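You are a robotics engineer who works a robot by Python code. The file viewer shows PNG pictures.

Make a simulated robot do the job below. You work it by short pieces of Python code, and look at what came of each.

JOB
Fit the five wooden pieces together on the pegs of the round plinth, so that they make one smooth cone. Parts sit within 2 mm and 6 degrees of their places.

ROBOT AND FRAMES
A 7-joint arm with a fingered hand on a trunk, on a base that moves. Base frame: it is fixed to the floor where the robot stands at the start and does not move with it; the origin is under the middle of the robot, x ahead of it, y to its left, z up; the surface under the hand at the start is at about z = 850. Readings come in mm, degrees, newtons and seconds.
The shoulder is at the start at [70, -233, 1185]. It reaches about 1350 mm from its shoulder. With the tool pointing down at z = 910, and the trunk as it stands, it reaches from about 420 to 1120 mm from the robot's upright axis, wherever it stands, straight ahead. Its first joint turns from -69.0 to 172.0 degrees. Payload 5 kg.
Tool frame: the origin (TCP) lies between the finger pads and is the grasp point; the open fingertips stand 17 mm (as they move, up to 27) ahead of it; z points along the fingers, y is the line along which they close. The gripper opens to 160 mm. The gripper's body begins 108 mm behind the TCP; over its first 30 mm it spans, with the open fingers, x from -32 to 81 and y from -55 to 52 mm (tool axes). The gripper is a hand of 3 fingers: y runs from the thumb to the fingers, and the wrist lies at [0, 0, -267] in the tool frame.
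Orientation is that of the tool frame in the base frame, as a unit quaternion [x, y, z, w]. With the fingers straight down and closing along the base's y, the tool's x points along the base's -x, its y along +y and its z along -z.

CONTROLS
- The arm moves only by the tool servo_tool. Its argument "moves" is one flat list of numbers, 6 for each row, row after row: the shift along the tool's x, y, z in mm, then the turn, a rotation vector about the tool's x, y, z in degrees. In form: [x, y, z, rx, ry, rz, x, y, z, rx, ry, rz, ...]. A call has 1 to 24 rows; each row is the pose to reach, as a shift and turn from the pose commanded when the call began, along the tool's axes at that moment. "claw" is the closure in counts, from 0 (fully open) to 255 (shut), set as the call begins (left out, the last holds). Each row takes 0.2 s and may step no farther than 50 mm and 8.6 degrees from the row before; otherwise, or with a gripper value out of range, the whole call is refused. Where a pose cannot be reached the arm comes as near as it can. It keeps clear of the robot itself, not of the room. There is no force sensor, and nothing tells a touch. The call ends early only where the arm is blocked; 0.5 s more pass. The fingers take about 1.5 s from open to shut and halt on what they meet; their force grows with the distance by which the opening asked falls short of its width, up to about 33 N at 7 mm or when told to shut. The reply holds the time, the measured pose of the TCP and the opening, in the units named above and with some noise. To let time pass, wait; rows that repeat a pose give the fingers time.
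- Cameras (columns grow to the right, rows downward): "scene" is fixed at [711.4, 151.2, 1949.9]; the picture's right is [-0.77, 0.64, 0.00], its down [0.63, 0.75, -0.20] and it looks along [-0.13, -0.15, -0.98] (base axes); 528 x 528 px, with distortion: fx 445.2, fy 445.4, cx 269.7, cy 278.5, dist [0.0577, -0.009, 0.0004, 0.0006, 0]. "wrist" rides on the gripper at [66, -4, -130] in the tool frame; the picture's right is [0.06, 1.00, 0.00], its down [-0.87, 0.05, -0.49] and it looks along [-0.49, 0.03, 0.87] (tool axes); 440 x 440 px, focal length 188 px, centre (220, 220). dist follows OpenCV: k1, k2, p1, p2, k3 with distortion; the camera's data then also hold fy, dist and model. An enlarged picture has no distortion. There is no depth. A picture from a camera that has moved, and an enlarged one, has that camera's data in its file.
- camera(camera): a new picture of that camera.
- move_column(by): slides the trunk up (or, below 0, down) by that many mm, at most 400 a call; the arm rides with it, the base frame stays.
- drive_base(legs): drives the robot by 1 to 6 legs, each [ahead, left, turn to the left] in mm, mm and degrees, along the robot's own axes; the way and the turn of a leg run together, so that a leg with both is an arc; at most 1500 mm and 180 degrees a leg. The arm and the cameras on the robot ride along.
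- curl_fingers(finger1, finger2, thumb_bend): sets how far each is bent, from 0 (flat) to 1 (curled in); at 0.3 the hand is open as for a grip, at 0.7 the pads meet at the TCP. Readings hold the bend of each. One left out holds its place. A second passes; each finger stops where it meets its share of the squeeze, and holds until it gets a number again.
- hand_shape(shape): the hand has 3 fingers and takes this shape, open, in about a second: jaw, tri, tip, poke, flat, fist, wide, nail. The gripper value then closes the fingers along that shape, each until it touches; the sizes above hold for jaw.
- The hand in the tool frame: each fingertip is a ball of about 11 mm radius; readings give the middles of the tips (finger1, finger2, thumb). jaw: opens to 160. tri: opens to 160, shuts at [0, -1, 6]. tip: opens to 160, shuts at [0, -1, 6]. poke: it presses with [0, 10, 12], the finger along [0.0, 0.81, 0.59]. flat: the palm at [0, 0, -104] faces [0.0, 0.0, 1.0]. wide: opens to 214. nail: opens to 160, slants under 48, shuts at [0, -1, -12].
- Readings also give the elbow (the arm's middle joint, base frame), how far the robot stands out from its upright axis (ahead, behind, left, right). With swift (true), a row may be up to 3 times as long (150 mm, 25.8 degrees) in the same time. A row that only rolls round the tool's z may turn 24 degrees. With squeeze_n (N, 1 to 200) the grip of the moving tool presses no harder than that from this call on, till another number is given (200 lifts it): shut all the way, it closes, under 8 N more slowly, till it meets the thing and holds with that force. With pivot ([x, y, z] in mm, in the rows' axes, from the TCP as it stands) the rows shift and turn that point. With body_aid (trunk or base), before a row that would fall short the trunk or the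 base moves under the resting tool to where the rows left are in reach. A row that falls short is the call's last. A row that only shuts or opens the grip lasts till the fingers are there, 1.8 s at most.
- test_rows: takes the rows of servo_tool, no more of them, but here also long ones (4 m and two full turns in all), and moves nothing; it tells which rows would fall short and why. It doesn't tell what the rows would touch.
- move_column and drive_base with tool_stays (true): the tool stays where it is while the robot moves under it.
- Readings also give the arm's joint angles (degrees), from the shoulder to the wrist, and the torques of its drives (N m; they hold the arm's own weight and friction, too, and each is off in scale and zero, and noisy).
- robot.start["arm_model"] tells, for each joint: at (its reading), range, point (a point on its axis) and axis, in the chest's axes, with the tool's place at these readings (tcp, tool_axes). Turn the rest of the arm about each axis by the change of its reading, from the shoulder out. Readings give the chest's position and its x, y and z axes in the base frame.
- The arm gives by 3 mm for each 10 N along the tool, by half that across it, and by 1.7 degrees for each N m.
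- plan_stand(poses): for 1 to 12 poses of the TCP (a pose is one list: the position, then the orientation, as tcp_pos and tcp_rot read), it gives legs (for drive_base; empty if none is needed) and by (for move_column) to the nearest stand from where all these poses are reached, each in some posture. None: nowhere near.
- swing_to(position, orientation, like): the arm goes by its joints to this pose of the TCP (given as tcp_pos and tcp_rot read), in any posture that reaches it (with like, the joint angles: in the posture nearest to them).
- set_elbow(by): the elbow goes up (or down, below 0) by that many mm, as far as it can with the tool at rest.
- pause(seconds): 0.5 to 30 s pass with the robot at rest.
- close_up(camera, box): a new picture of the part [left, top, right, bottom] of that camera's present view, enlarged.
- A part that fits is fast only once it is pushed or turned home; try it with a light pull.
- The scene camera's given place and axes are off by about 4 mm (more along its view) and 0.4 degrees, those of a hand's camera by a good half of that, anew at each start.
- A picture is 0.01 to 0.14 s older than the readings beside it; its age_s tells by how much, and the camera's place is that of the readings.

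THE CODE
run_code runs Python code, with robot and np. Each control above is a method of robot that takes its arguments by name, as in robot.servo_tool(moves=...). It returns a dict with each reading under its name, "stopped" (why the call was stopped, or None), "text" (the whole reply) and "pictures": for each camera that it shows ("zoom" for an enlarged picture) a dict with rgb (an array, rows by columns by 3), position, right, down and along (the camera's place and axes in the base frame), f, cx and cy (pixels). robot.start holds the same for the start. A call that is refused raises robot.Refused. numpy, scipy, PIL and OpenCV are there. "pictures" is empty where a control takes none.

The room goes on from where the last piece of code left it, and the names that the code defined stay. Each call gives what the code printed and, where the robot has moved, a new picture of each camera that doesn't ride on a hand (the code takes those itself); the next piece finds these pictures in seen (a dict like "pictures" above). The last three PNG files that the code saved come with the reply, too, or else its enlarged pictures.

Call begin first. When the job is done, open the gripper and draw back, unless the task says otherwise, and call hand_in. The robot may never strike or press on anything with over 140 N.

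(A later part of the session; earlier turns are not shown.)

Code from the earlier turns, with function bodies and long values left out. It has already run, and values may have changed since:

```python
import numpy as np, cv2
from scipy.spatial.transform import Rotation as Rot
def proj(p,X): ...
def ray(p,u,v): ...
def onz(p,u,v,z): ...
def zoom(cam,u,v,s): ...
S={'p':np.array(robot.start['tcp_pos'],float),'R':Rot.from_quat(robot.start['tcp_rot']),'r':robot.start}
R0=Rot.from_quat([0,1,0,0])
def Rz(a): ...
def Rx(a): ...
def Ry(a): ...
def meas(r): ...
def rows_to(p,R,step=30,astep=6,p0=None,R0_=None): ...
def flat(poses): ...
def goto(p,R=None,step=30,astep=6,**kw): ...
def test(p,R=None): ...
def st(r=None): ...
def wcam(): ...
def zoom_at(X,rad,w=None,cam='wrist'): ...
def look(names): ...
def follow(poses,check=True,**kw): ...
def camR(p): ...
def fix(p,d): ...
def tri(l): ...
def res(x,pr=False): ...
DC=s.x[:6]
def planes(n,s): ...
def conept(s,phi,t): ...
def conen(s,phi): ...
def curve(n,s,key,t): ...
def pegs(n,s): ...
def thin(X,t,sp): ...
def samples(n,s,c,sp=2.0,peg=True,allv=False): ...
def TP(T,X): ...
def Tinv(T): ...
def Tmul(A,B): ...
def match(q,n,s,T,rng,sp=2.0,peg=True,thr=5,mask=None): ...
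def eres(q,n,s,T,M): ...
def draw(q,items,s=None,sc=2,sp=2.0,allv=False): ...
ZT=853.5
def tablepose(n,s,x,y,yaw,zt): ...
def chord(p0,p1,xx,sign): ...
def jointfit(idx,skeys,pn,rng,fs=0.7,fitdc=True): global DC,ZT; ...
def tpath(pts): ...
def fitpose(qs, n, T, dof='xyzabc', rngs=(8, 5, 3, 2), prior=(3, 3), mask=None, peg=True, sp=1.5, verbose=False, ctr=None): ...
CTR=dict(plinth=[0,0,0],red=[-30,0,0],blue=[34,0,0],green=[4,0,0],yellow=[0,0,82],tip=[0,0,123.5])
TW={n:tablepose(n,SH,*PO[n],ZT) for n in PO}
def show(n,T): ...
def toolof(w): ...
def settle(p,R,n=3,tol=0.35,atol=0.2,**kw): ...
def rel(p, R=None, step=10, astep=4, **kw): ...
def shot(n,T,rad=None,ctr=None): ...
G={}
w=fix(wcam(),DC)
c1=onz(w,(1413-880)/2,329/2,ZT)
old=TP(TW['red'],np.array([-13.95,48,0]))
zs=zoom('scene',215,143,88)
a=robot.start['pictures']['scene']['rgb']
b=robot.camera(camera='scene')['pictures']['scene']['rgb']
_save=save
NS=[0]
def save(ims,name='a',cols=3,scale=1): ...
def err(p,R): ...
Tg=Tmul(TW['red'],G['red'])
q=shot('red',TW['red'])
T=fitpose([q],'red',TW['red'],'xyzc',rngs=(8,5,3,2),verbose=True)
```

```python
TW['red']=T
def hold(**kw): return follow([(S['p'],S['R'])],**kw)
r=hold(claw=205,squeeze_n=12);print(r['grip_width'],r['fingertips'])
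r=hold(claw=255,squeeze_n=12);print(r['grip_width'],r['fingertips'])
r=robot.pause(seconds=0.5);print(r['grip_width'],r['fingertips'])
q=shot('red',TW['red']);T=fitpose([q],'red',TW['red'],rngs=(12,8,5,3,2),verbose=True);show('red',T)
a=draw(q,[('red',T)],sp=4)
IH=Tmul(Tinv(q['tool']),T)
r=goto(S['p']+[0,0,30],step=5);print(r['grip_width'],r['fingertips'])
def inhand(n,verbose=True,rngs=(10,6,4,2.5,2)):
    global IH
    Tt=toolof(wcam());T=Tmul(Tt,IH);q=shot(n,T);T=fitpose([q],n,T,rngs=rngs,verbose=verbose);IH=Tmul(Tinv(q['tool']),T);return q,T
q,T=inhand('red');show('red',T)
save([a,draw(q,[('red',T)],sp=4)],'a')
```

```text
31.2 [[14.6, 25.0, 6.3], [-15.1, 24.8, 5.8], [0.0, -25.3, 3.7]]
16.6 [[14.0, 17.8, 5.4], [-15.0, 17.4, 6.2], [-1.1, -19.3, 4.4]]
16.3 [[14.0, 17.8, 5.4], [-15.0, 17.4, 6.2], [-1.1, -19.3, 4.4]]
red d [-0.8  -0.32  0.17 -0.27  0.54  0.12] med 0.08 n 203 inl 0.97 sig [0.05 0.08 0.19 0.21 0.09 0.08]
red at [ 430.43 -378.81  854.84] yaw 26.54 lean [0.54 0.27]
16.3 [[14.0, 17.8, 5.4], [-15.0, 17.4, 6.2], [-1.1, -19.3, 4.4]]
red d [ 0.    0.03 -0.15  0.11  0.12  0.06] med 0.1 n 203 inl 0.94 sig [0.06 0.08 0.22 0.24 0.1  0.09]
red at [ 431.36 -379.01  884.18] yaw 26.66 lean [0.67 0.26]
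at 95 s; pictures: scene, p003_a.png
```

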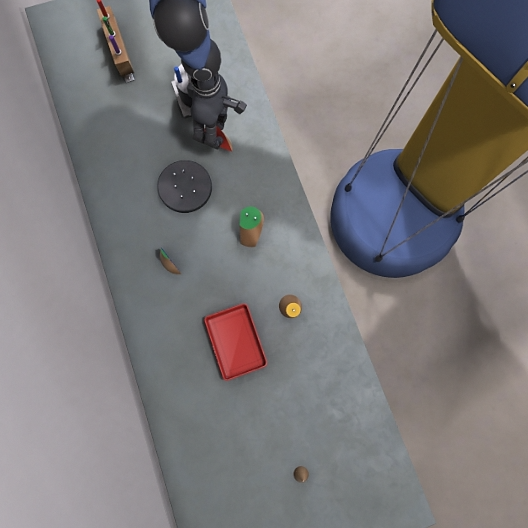

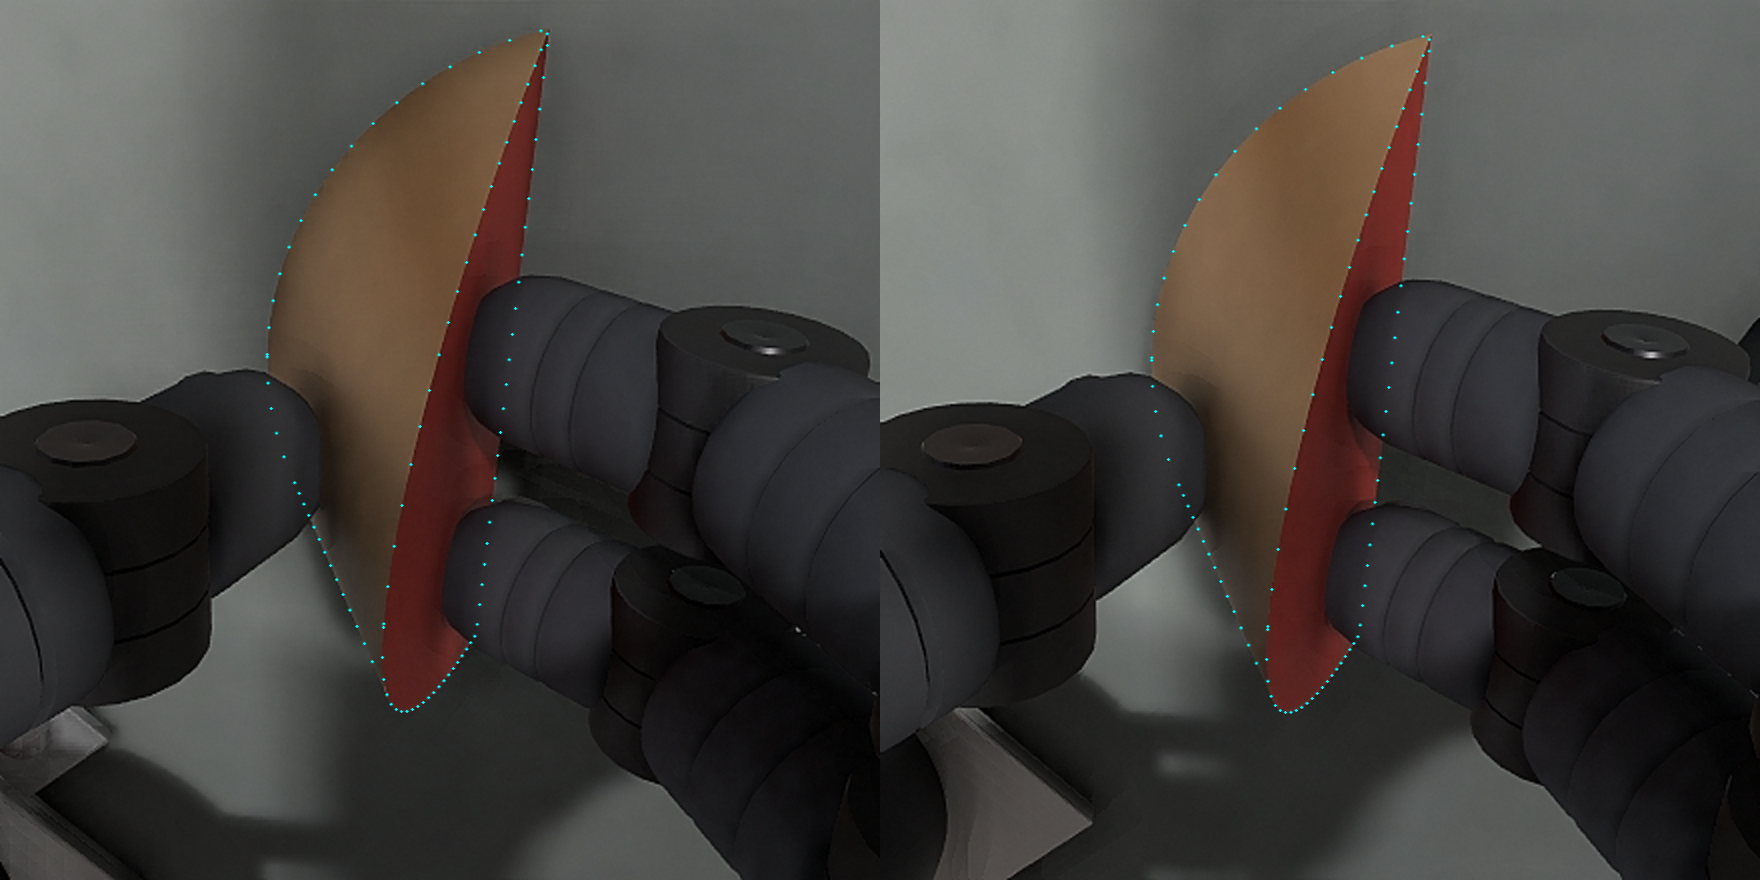

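```python
goto([S['p'][0]+10,S['p'][1],1010],step=15)
goto([560,-320,1010],Rz(-10)*R0,step=15)
goto([580,-320,1010],Rz(80)*R0)
def target(n,dz=0,dx=0,dy=0):
    P=TW['plinth'];return Tmul((TP(P,np.array([dx,dy,dz],float)),P[1]),Tinv(IH))
Tt=target('red',90);goto(Tt[0],Tt[1],step=15);st()
out=[];CV=[]
for dz in (90,45):
    Tt=target('red',dz);rel(*Tt);robot.pause(seconds=0.5)
    q,T=inhand('red');qp=shot('plinth',TW['plinth']);CV.append((qp,T))
    P=fitpose([qp],'plinth',TW['plinth'],'xyzc',rngs=(8,5,3,2),verbose=True)
    out.append(draw(qp,[('plinth',P)],sp=5))
save(out,'a')
```

```text
pos [ 585.5 -313.5  996.5] err [ 1.54 -0.74  1.01] rerr [ 0.19 -0.15  0.14] w 16.5 q [104.3, 43.6, -125.3, 104.9, -63.7, 3.5, -104.9]
red d [-0.02  0.08 -0.23  0.17  0.02 -0.05] med 0.08 n 212 inl 0.95 sig [0.09 0.05 0.19 0.09 0.2  0.08]
plinth d [ 0.11 -1.04 -0.28  0.    0.    0.06] med 0.24 n 260 inl 0.91 sig [0.04 0.04 0.13 0.13]
red d [ 0.04 -0.01  0.   -0.01 -0.04  0.01] med 0.08 n 209 inl 0.94 sig [0.09 0.05 0.19 0.09 0.21 0.09]
plinth d [-1.31 -0.23 -1.01  0.    0.    0.27] med 0.27 n 207 inl 0.91 sig [0.04 0.04 0.15 0.19]
at 109 s; pictures: scene, p004_a.png
```

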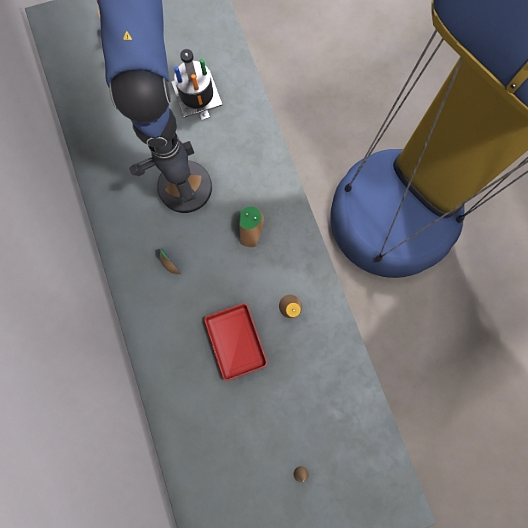

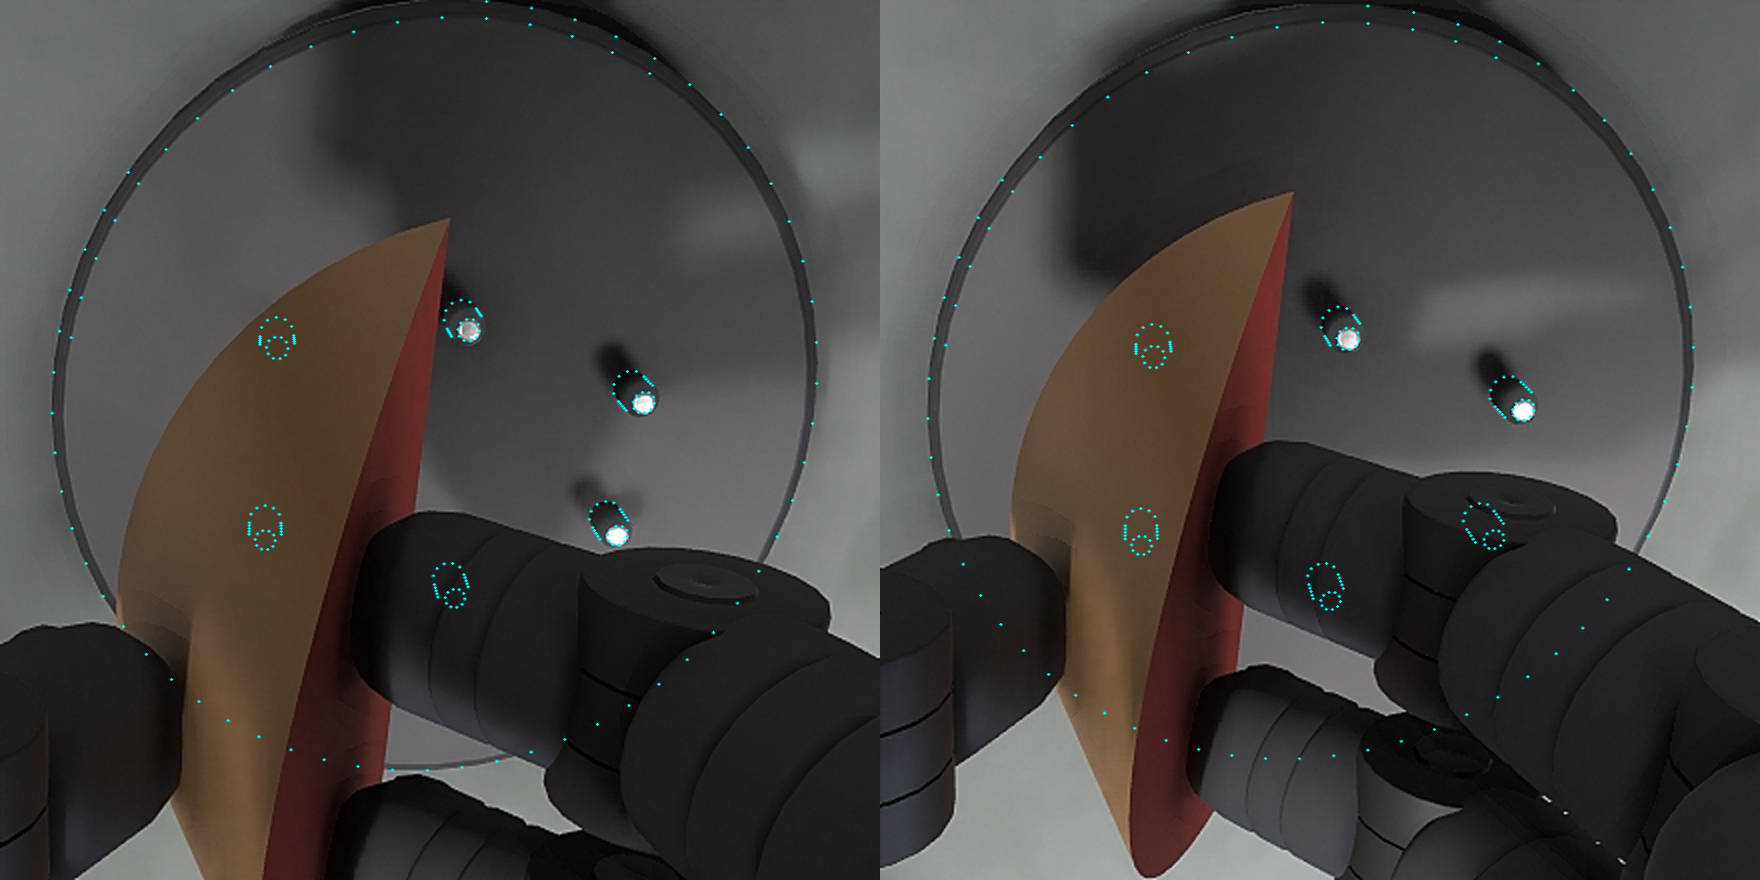

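```python
def relpose(n,verbose=False,ref='plinth'):
    q,T=inhand(n,verbose,rngs=(8,4,2.5,2))
    qp=shot(ref,TW[ref]);P=fitpose([qp],ref,TW[ref],'xyzc',rngs=(8,5,3,2),verbose=verbose)
    D=Tmul(Tinv(P),T);c=np.array(CTR[n],float);e=TP(D,c)-c;er=np.degrees(D[1].as_rotvec())
    print('rel',e,er,'| w',S['r']['grip_width'],'ih',TP(IH,c),'lag',q['tool'][0]-S['p'])
    L.update(q=q,qp=qp,T=T,P=P,e=e,er=er,n=n,ref=ref);return e,er
L={}
def nudge(d,dr=(0,0,0),n=None,step=3):
    # d, dr in the plinth axes; turn about the held piece's seat point
    n=n or L['n'];Rp=L['P'][1];c=TP(Tmul((S['p'],S['R']),IH),np.array(CTR[n],float))
    Rr=Rot.from_rotvec(np.radians(Rp.apply(np.array(dr,float))));p=c+Rr.apply(S['p']-c)+Rp.apply(np.array(d,float))
    goto(p,Rr*S['R'],step=step,astep=2);S['r']=robot.pause(seconds=0.5)
def align(n,dz,it=4,tol=0.45,off=(0,0),g=0.7,ref='plinth'):
    for i in range(it+1):
        e,er=relpose(n,ref=ref);d=np.array([off[0],off[1],dz])-e
        if (np.hypot(*d[:2])<tol and abs(d[2])<1.5 and abs(er).max()<0.6) or i==it: break
        gg=g if np.hypot(*d[:2])<2.5 else 0.9
        nudge([gg*d[0],gg*d[1],d[2]*(1 if abs(d[2])>2 else g)],-g*er)
def pic():
    save([draw(L['q'],[(L['n'],L['T'])],sp=5),draw(L['qp'],[(L['ref'],L['P']),(L['n'],L['P'],(255,0,255))],sp=5)],'a')
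align('red',15,it=6);pic()
```

```text
rel [-0.77  0.09 45.59] [ 0.11 -0.19 -0.25] | w 16.5 ih [ 0.23  0.95 36.25] lag [ 0.64 -0.64 -0.21]
rel [-0.94  0.02 15.22] [ 0.08 -0.22 -0.15] | w 16.5 ih [ 0.27  0.91 36.1 ] lag [2.17 0.62 1.09]
rel [-0.16  0.22 14.35] [0.05 0.26 0.34] | w 16.5 ih [ 0.27  0.9  36.09] lag [ 2.33 -0.01  0.5 ]
at 113 s; pictures: scene, p005_a.png
```

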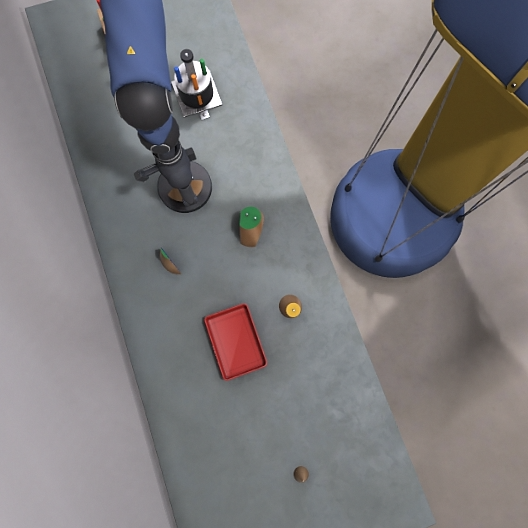

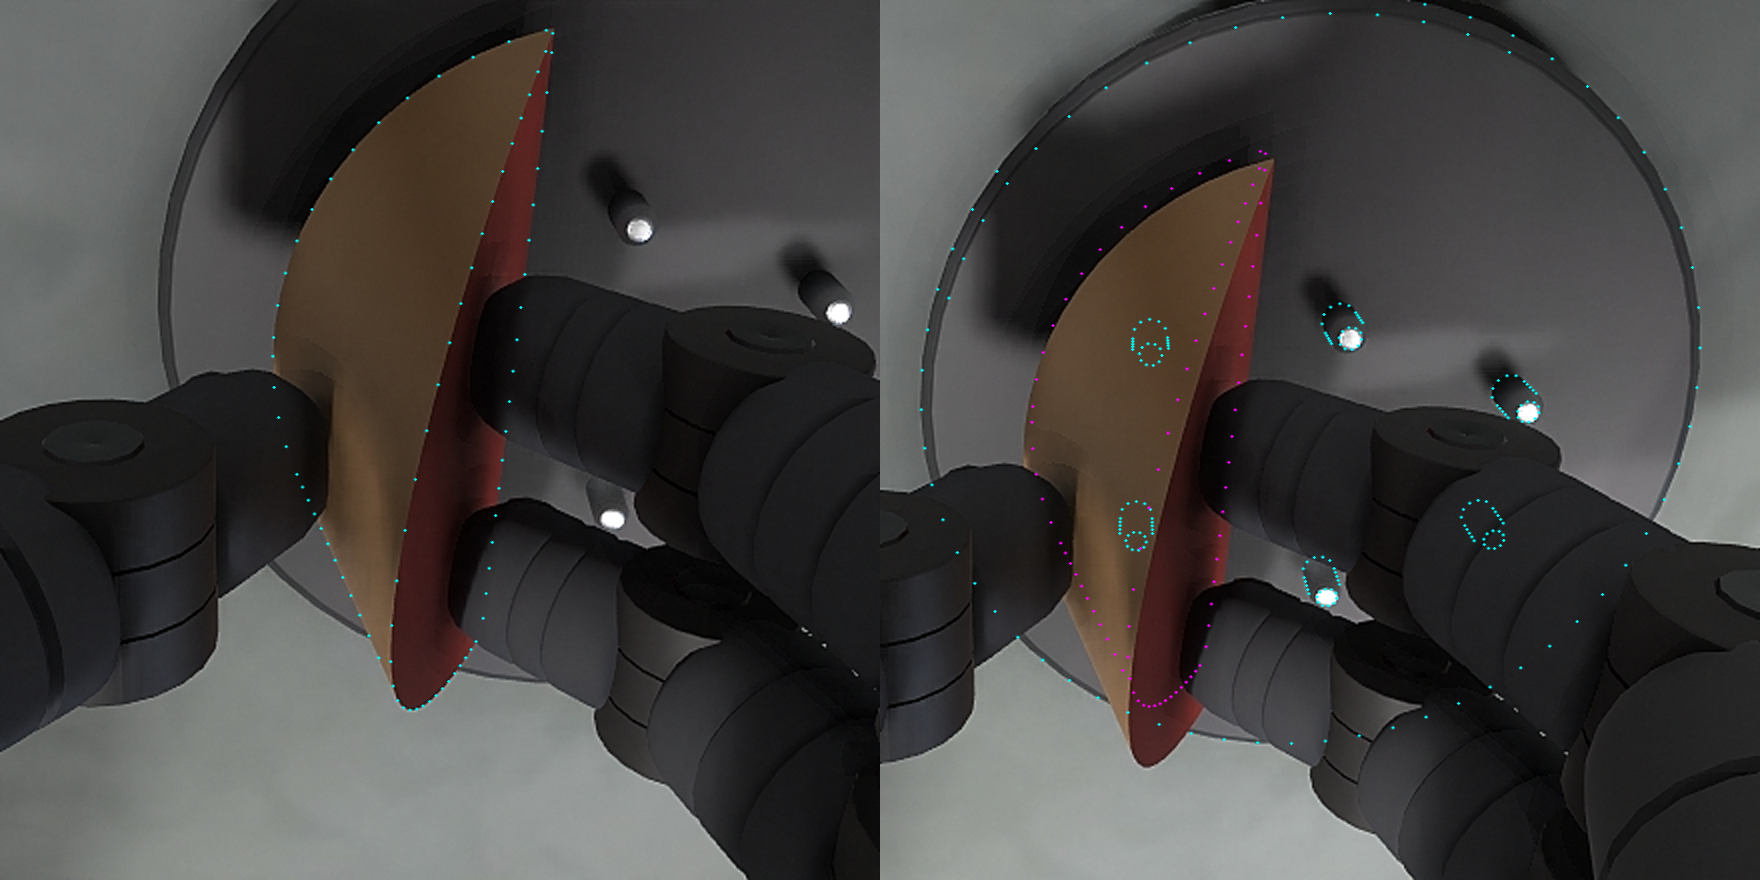

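```python
def descend(n,zend=0.5,step=3,off=lambda z:(0,0),ref='plinth',maxn=8):
    ih0=TP(IH,np.array(CTR[n],float));exp=L['e'][2]
    for i in range(maxn):
        e,er=L['e'],L['er']
        if e[2]<zend+0.5: break
        dz=min(step,e[2]-zend+0.3);exp-=dz;o=np.array(off(e[2]-dz))
        nudge([0.5*(o[0]-e[0]),0.5*(o[1]-e[1]),-dz],-0.4*er)
        e,er=relpose(n,ref=ref)
        if e[2]-exp>3.0 or np.linalg.norm(TP(IH,np.array(CTR[n],float))-ih0)>2.5 or abs(er).max()>2.5:
            print('held up',exp);break
descend('red');pic()
```

```text
rel [-0.2  -0.22 11.33] [-0.08  0.51 -0.24] | w 16.5 ih [ 0.27  0.86 36.03] lag [2.07 1.   0.84]
rel [0.16 0.07 8.09] [ 0.81  0.46 -0.14] | w 16.4 ih [ 0.94  0.61 36.17] lag [ 1.48 -1.2  -0.1 ]
rel [-0.58  0.6   5.03] [ 0.45  0.33 -0.09] | w 16.4 ih [ 0.69  0.68 36.23] lag [2.09 0.49 0.45]
rel [-0.14  0.18  2.5 ] [ 0.   -0.02  0.4 ] | w 15.8 ih [ 0.62  0.62 36.29] lag [2.02 0.36 1.3 ]
rel [-0.3  -0.11  0.35] [-0.08 -0.    0.18] | w 15.8 ih [ 0.62  0.65 36.22] lag [2.64 0.5  0.69]
at 119 s; pictures: scene, p006_a.png
```

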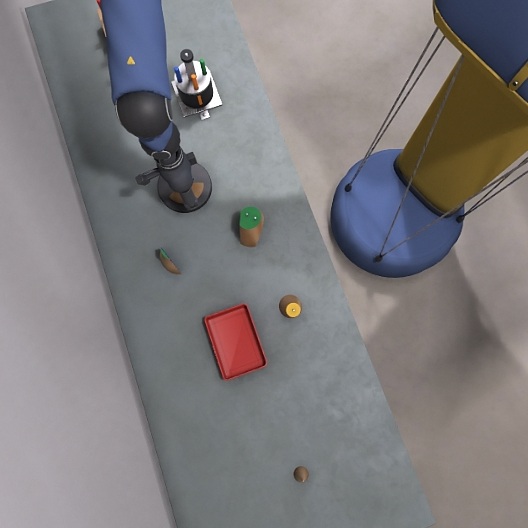

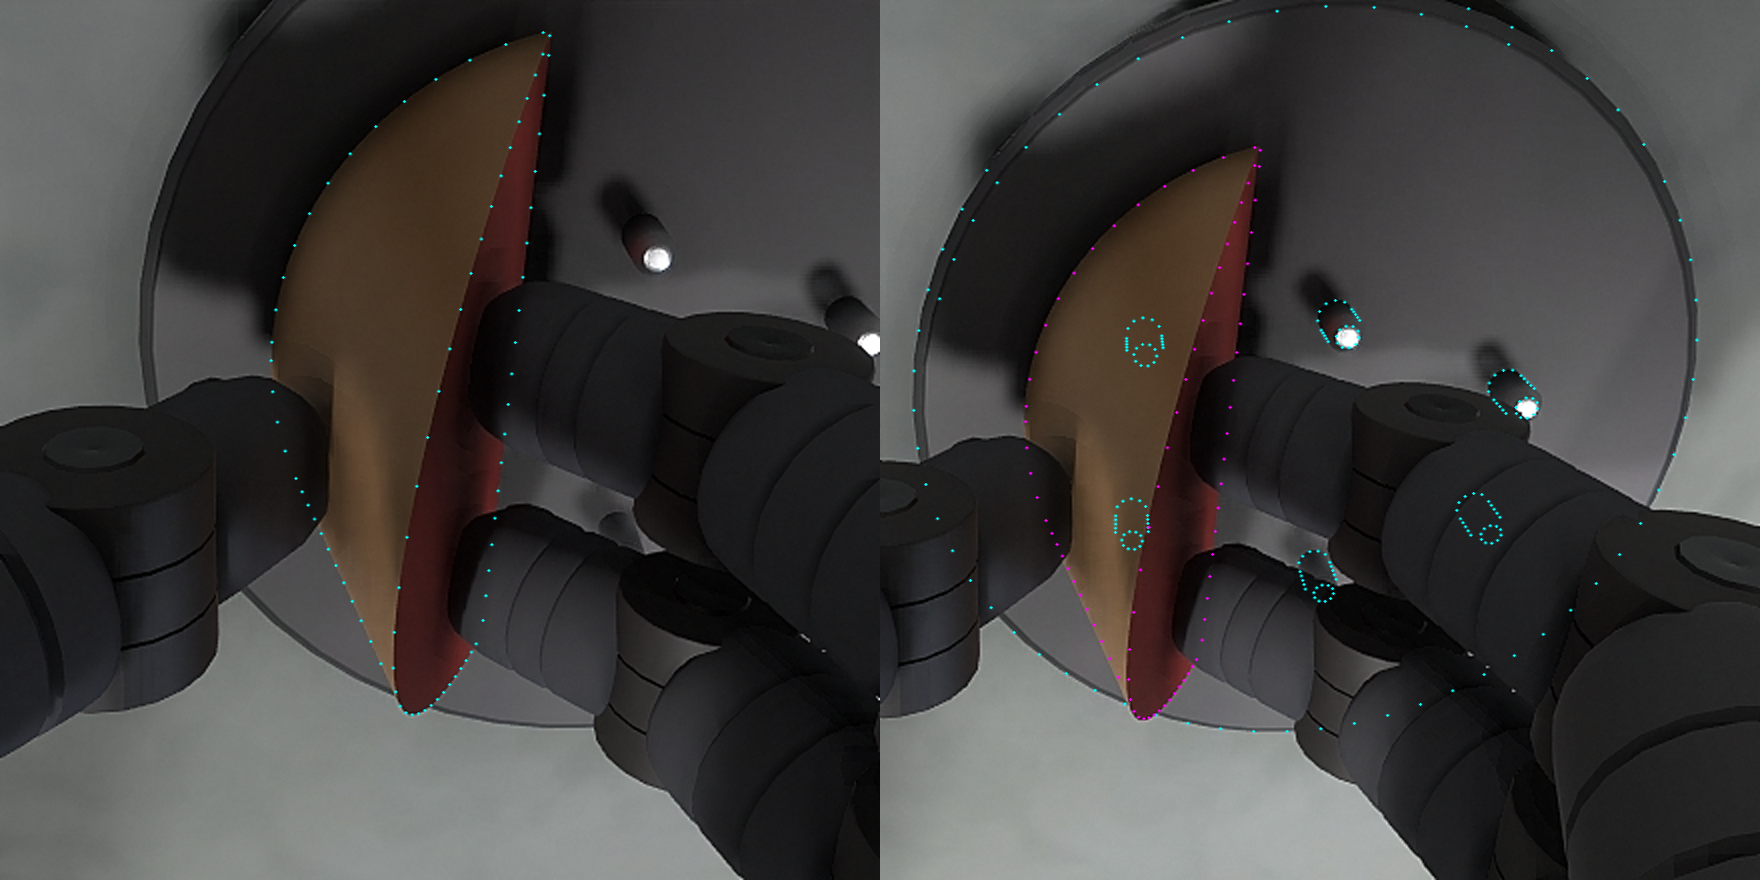

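```python
nudge([0,0,-1.5]);relpose('red')
r=hold(claw=205);r=hold(claw=180);print(r['grip_width'])
goto(S['p']+[0,0,80],step=8);robot.pause(seconds=0.5)
def check(ns,guess={}):
    qp=shot('plinth',TW['plinth']);P=fitpose([qp],'plinth',TW['plinth'],'xyzc',rngs=(8,5,3,2),verbose=True);ims=[draw(qp,[('plinth',P)],sp=5)]
    for n in ns:
        q=shot(n,P);T=fitpose([q],n,P,rngs=(6,4,2.5,2),verbose=True);D=Tmul(Tinv(P),T);c=np.array(CTR[n],float)
        print('  ',n,'off',TP(D,c)-c,np.degrees(D[1].as_rotvec()));ims.append(draw(q,[(n,T)],sp=5))
    save(ims,'chk',cols=2 if len(ims)<=4 else 3,scale=1 if len(ims)<=4 else 0.7);return P
check(['red'])
```

```text
rel [-0.29 -0.15  0.28] [-0.1   0.02  0.19] | w 15.9 ih [ 0.46  0.64 36.07] lag [2.79 0.47 1.92]
47.4
plinth d [-0.93  0.5   0.23  0.    0.    0.23] med 0.19 n 287 inl 0.95 sig [0.04 0.03 0.1  0.13]
red d [0.   0.24 0.39 0.07 0.09 0.2 ] med 0.08 n 255 inl 0.98 sig [0.09 0.04 0.21 0.06 0.13 0.07]
   red off [-0.23 -0.06  0.39] [-0.1   0.04  0.2 ]
at 124 s; pictures: scene, p007_chk.png
```

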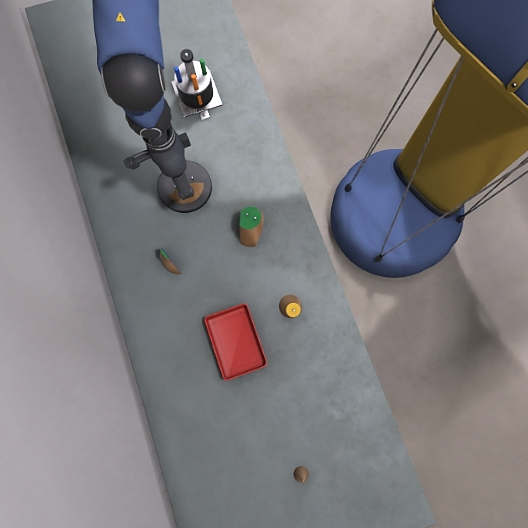

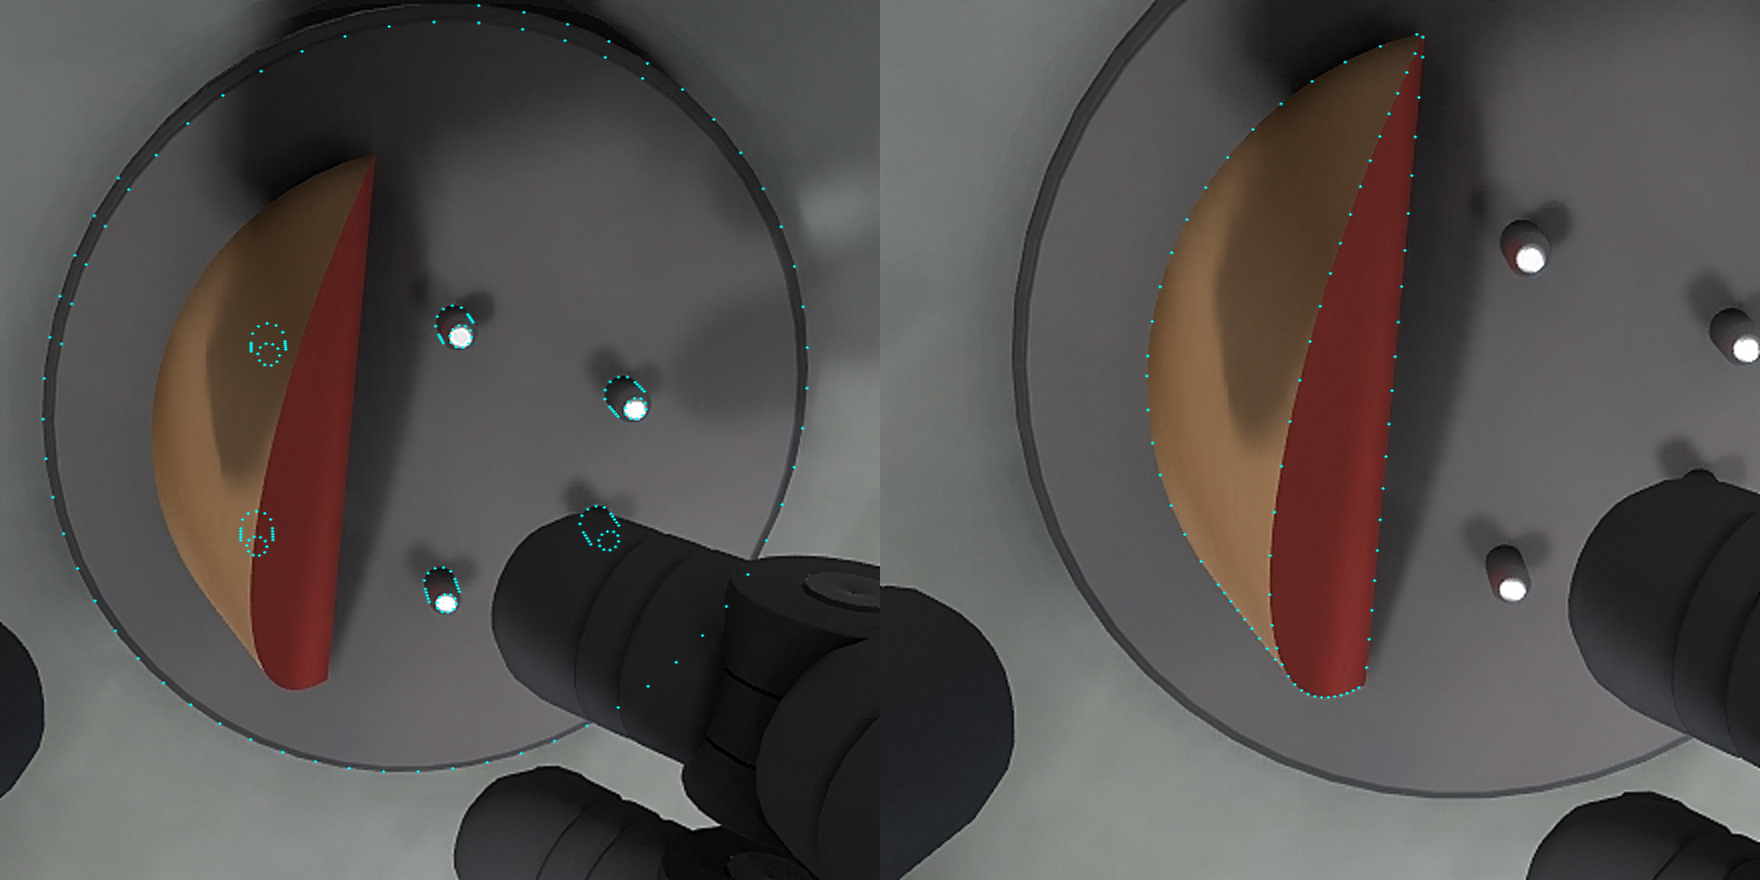

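```python
G['blue']=(np.array([32.2,0,47.5]),Rz(90)*R0)
Tg=Tmul(TW['blue'],G['blue']);print(Tg[0],Tg[1].apply([0,1,0]))
goto([S['p'][0],S['p'][1],1030]);goto([Tg[0][0],Tg[0][1],1030],Tg[1],claw=170);goto(Tg[0]+[0,0,70],Tg[1],step=15);robot.pause(seconds=1);st()
q=shot('blue',TW['blue']);T=fitpose([q],'blue',TW['blue'],'xyzc',rngs=(12,8,5,3,2),verbose=True);show('blue',T)
save([draw(q,[('blue',T)],sp=4),cv2.resize(wcam()['rgb'],None,fx=2,fy=2)],'a')
```

```text
[ 730.15 -208.97  901.01] [-1.    0.04  0.  ]
pos [ 733.  -208.7  971.2] err [2.85 0.27 0.19] rerr [ 0.08  0.08 -0.05] w 52.8 q [94.4, 28.3, -115.6, 80.1, -67.5, 7.5, -35.6]
blue d [-0.06  0.07 -0.14  0.    0.    0.05] med 0.19 n 169 inl 0.92 sig [0.03 0.11 0.34 0.09]
blue at [ 731.89 -208.96  853.37] yaw -2.00 lean [0. 0.]
at 130 s; pictures: scene, p008_a.png
```

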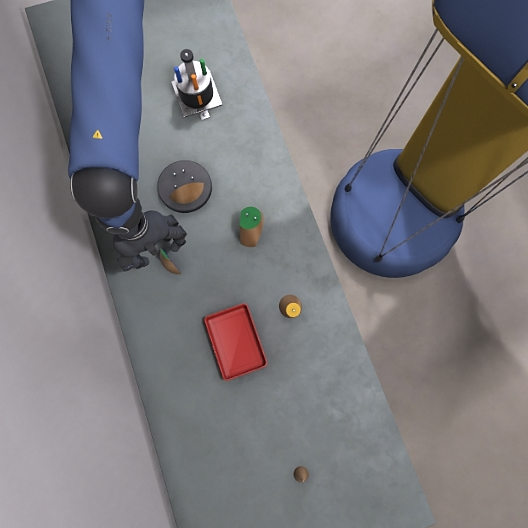

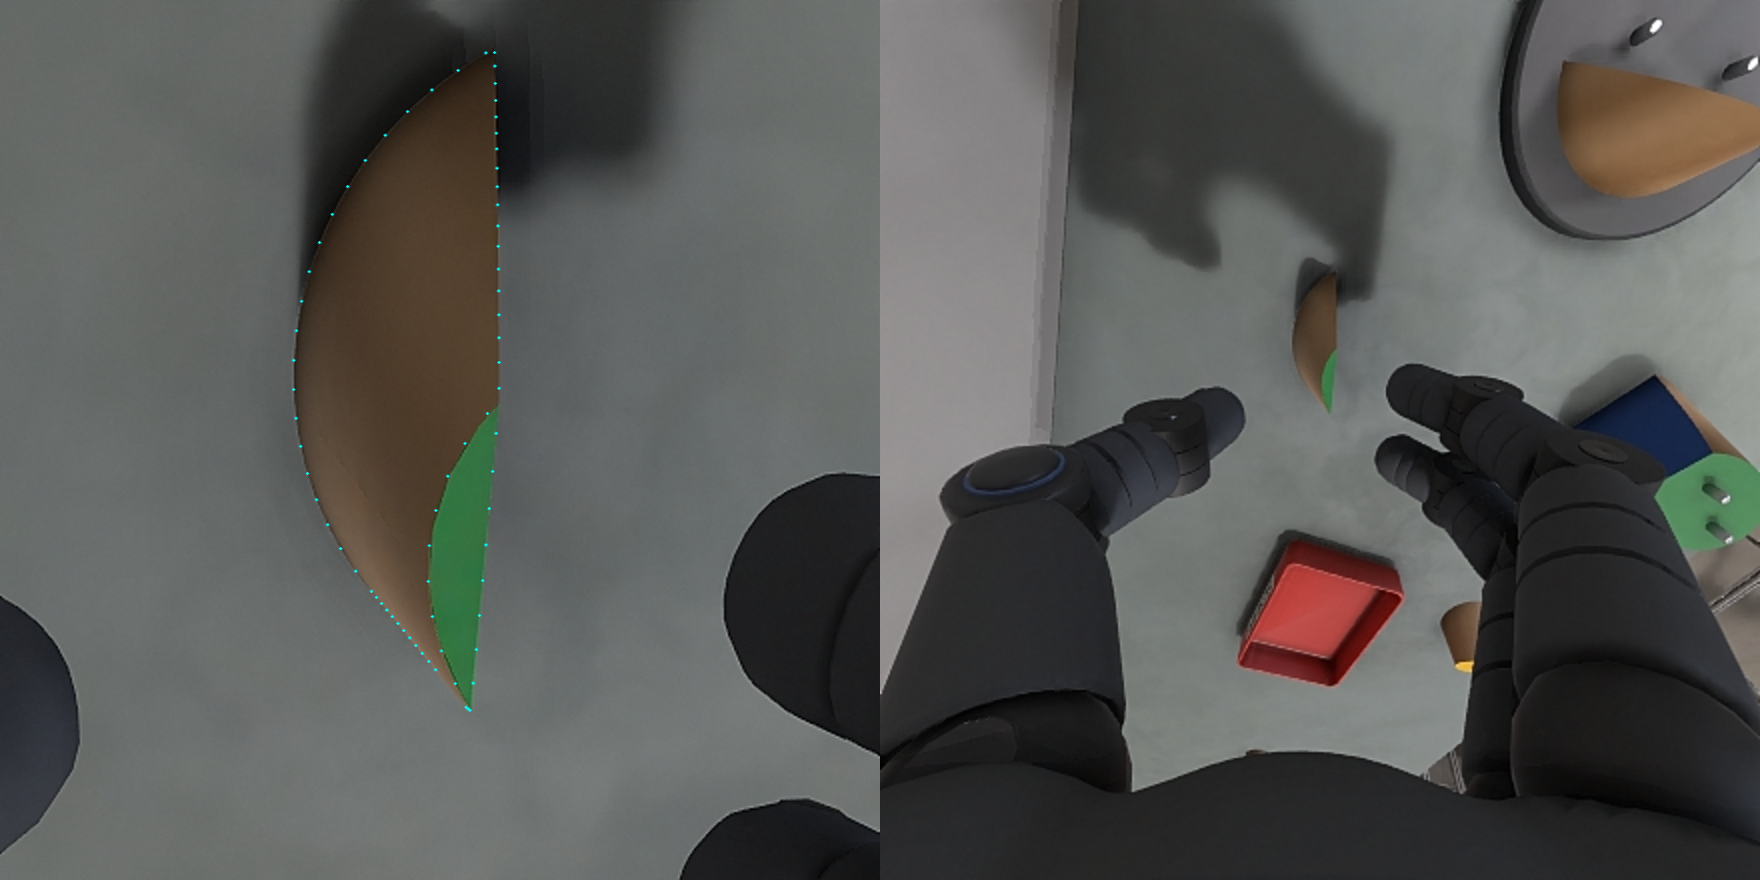

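```python
def approach(n,T,mid=45,dof='xyzc',claw=None):
    TW[n]=T;Tg=Tmul(T,G[n]);ax=-Tg[1].apply([0,0,1])
    kw={} if claw is None else dict(claw=claw)
    for h in (mid,0):
        rel(Tg[0]+ax*h,Tg[1],step=6,**kw);robot.pause(seconds=0.5)
        q=shot(n,TW[n]);T=fitpose([q],n,TW[n],dof,rngs=(12,8,5,3,2),verbose=True)
        assert np.linalg.norm(TP(T,np.array(CTR[n],float))-TP(TW[n],np.array(CTR[n],float)))<4
        TW[n]=T;Tg=Tmul(T,G[n]);print(h,err(Tg[0]+ax*h,Tg[1]))
    for i in range(2):
        e,er=err(*Tg)
        if np.hypot(*e[:2])<0.8: break
        follow([(S['p']-0.7*e,Rot.from_rotvec(-0.6*np.radians(er))*S['R'])]*2);robot.pause(seconds=0.5);print(err(*Tg))
    return q,T
def grab(n,pre,sq):
    global IH
    q=shot(n,TW[n]);T=fitpose([q],n,TW[n],'xyz',rngs=(8,5,3,2),verbose=True)
    assert np.linalg.norm(T[0]-TW[n][0])<4
    r=hold(claw=pre,squeeze_n=sq);print(r['grip_width'],r['fingertips'])
    r=hold(claw=255,squeeze_n=sq);r=robot.pause(seconds=0.5);print(r['grip_width'],r['fingertips'])
    q=shot(n,T);T=fitpose([q],n,T,rngs=(12,8,5,3,2),verbose=True);show(n,T);IH=Tmul(Tinv(q['tool']),T)
    return draw(q,[(n,T)],sp=4)
q,T=approach('blue',T)
a=grab('blue',210,12)
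r=goto(S['p']+[0,0,25],step=5);print(r['grip_width'],r['fingertips'])
q,T=inhand('blue');show('blue',T)
save([a,draw(q,[('blue',T)],sp=4)],'a')
```

```text
blue d [-0.26 -0.24 -0.55  0.    0.    0.02] med 0.23 n 169 inl 0.9 sig [0.03 0.11 0.33 0.1 ]
45 (array([-0.26, -0.65,  0.12]), array([ 0.11,  0.12, -0.05]))
blue d [-0.06 -0.65  1.18  0.    0.   -0.01] med 0.13 n 168 inl 0.89 sig [0.03 0.11 0.24 0.09]
0 (array([ 0.7 ,  0.27, -0.38]), array([-0.08,  0.07, -0.13]))
blue d [-0.01  0.03 -0.01  0.    0.    0.  ] med 0.15 n 171 inl 0.89 sig [0.02 0.1  0.2 ]
28.8 [[14.5, 24.3, 6.3], [-15.1, 24.6, 5.7], [0.1, -26.3, 5.2]]
10.7 [[15.0, 14.7, 6.0], [-14.7, 13.9, 5.8], [-0.2, -16.7, 4.2]]
blue d [ 0.73  0.41 -0.09 -0.08  0.91 -2.83] med 0.13 n 146 inl 0.95 sig [0.09 0.14 0.49 0.2  0.08 0.13]
blue at [ 732.3  -209.41  853.91] yaw -4.82 lean [0.91 0.06]
10.6 [[15.0, 14.7, 6.0], [-14.7, 13.9, 5.8], [-0.2, -16.7, 4.2]]
blue d [ 0.12 -0.32 -0.21 -0.49 -0.14  0.06] med 0.12 n 146 inl 0.96 sig [0.08 0.13 0.48 0.21 0.08 0.13]
blue at [ 732.21 -209.03  877.51] yaw -4.72 lean [0.71 0.44]
at 139 s; pictures: scene, p009_a.png
```

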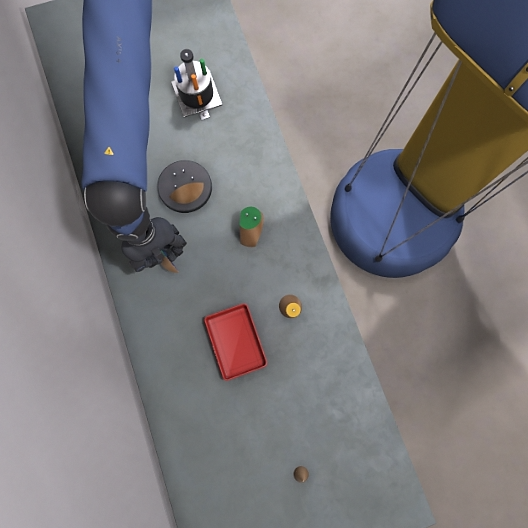

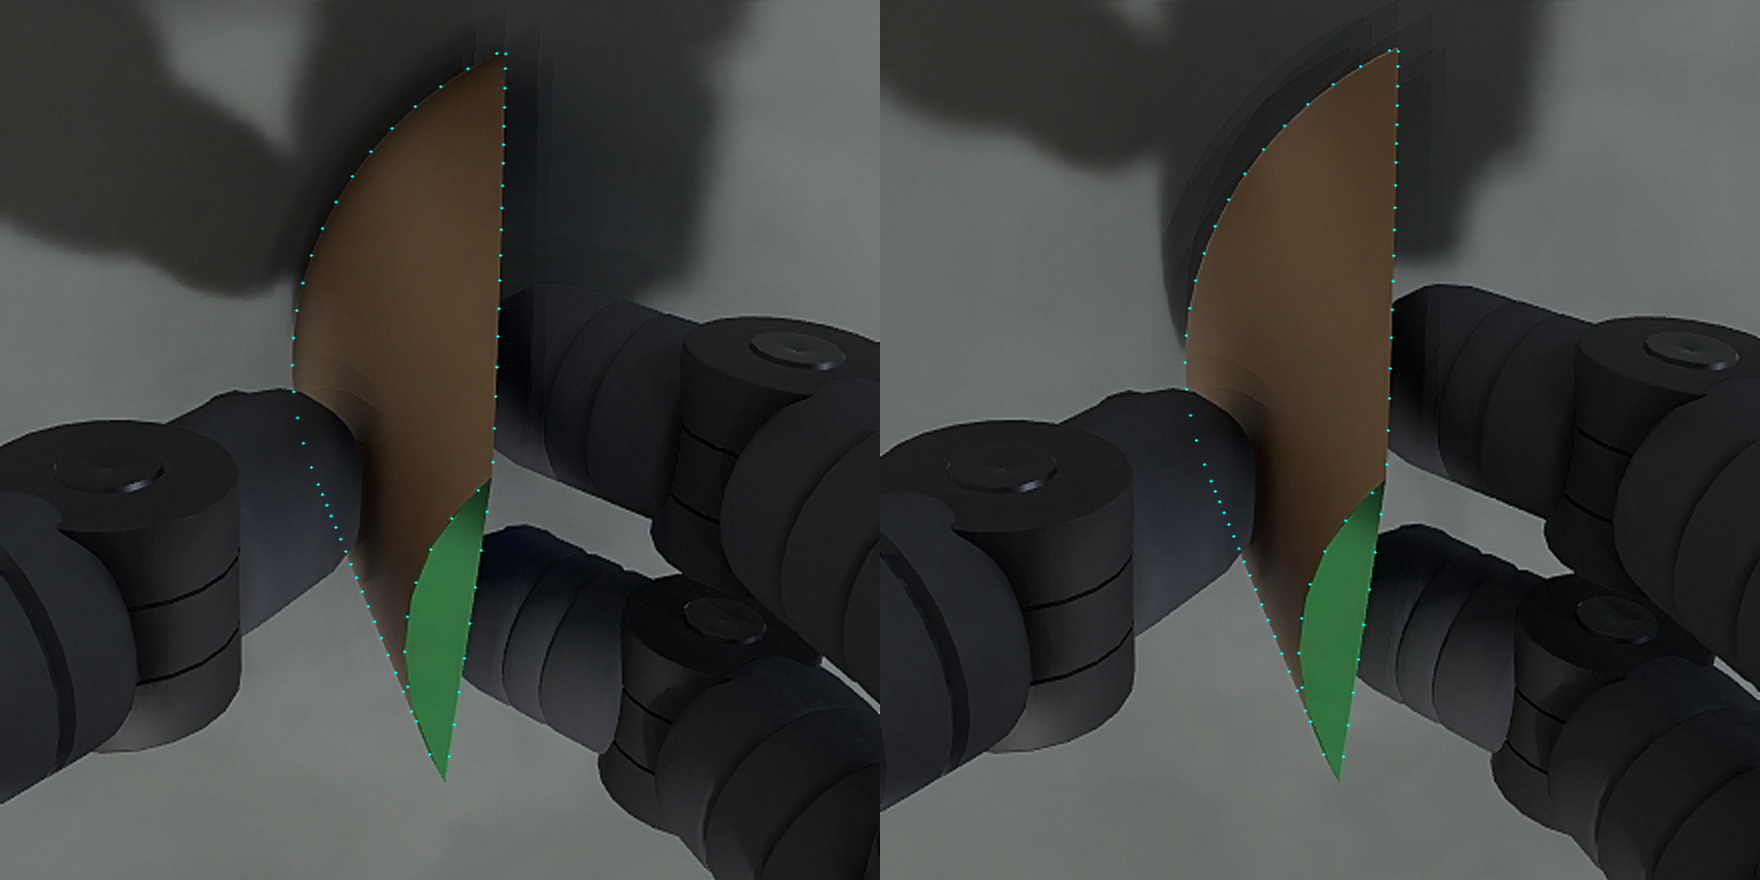

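```python
goto([S['p'][0]-10,S['p'][1],1025],step=15)
Tt=target('blue',105);goto(Tt[0],Tt[1],step=15,astep=5);st()
inhand('blue')
Tt=target('blue',45);rel(*Tt);robot.pause(seconds=0.5)
relpose('blue',True);pic()
align('blue',15,it=6);pic()
```

```text
pos [ 567.6 -372.2 1022.7] err [1.99 0.8  0.82] rerr [-0.06  0.06  0.05] w 10.5 q [99.8, 52.5, -114.1, 106.8, -73.4, 0.0, 66.8]
blue d [ 0.06  0.11  0.    0.19 -0.18 -0.07] med 0.1 n 151 inl 0.96 sig [0.12 0.1  0.46 0.07 0.19 0.12]
blue d [ 0.06  0.01 -0.09  0.02 -0.02 -0.  ] med 0.1 n 151 inl 0.95 sig [0.11 0.1  0.46 0.07 0.19 0.12]
plinth d [-0.66 -0.06  0.04  0.    0.    0.13] med 0.17 n 186 inl 0.93 sig [0.04 0.04 0.16 0.22]
rel [ 1.05  2.09 45.77] [0.01 0.07 0.03] | w 10.5 ih [-0.02 -1.82 47.51] lag [ 1.64 -0.48  0.78]
rel [ 1.06  2.09 45.77] [0.01 0.07 0.04] | w 10.5 ih [-0.02 -1.82 47.51] lag [ 1.64 -0.48  0.78]
rel [ 0.69  0.14 14.63] [0.24 0.01 0.12] | w 10.5 ih [-0.06 -1.84 47.3 ] lag [ 1.18 -0.63 -0.84]
rel [ 0.04  0.84 14.83] [ 0.13  0.04 -0.42] | w 10.5 ih [-0.06 -1.84 47.3 ] lag [ 1.89 -0.95 -0.33]
rel [-0.1   0.26 15.08] [0.04 0.09 0.08] | w 10.5 ih [-0.06 -1.84 47.27] lag [ 1.26 -0.76 -0.96]
at 153 s; pictures: scene, p010_a.png, p011_a.png
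```

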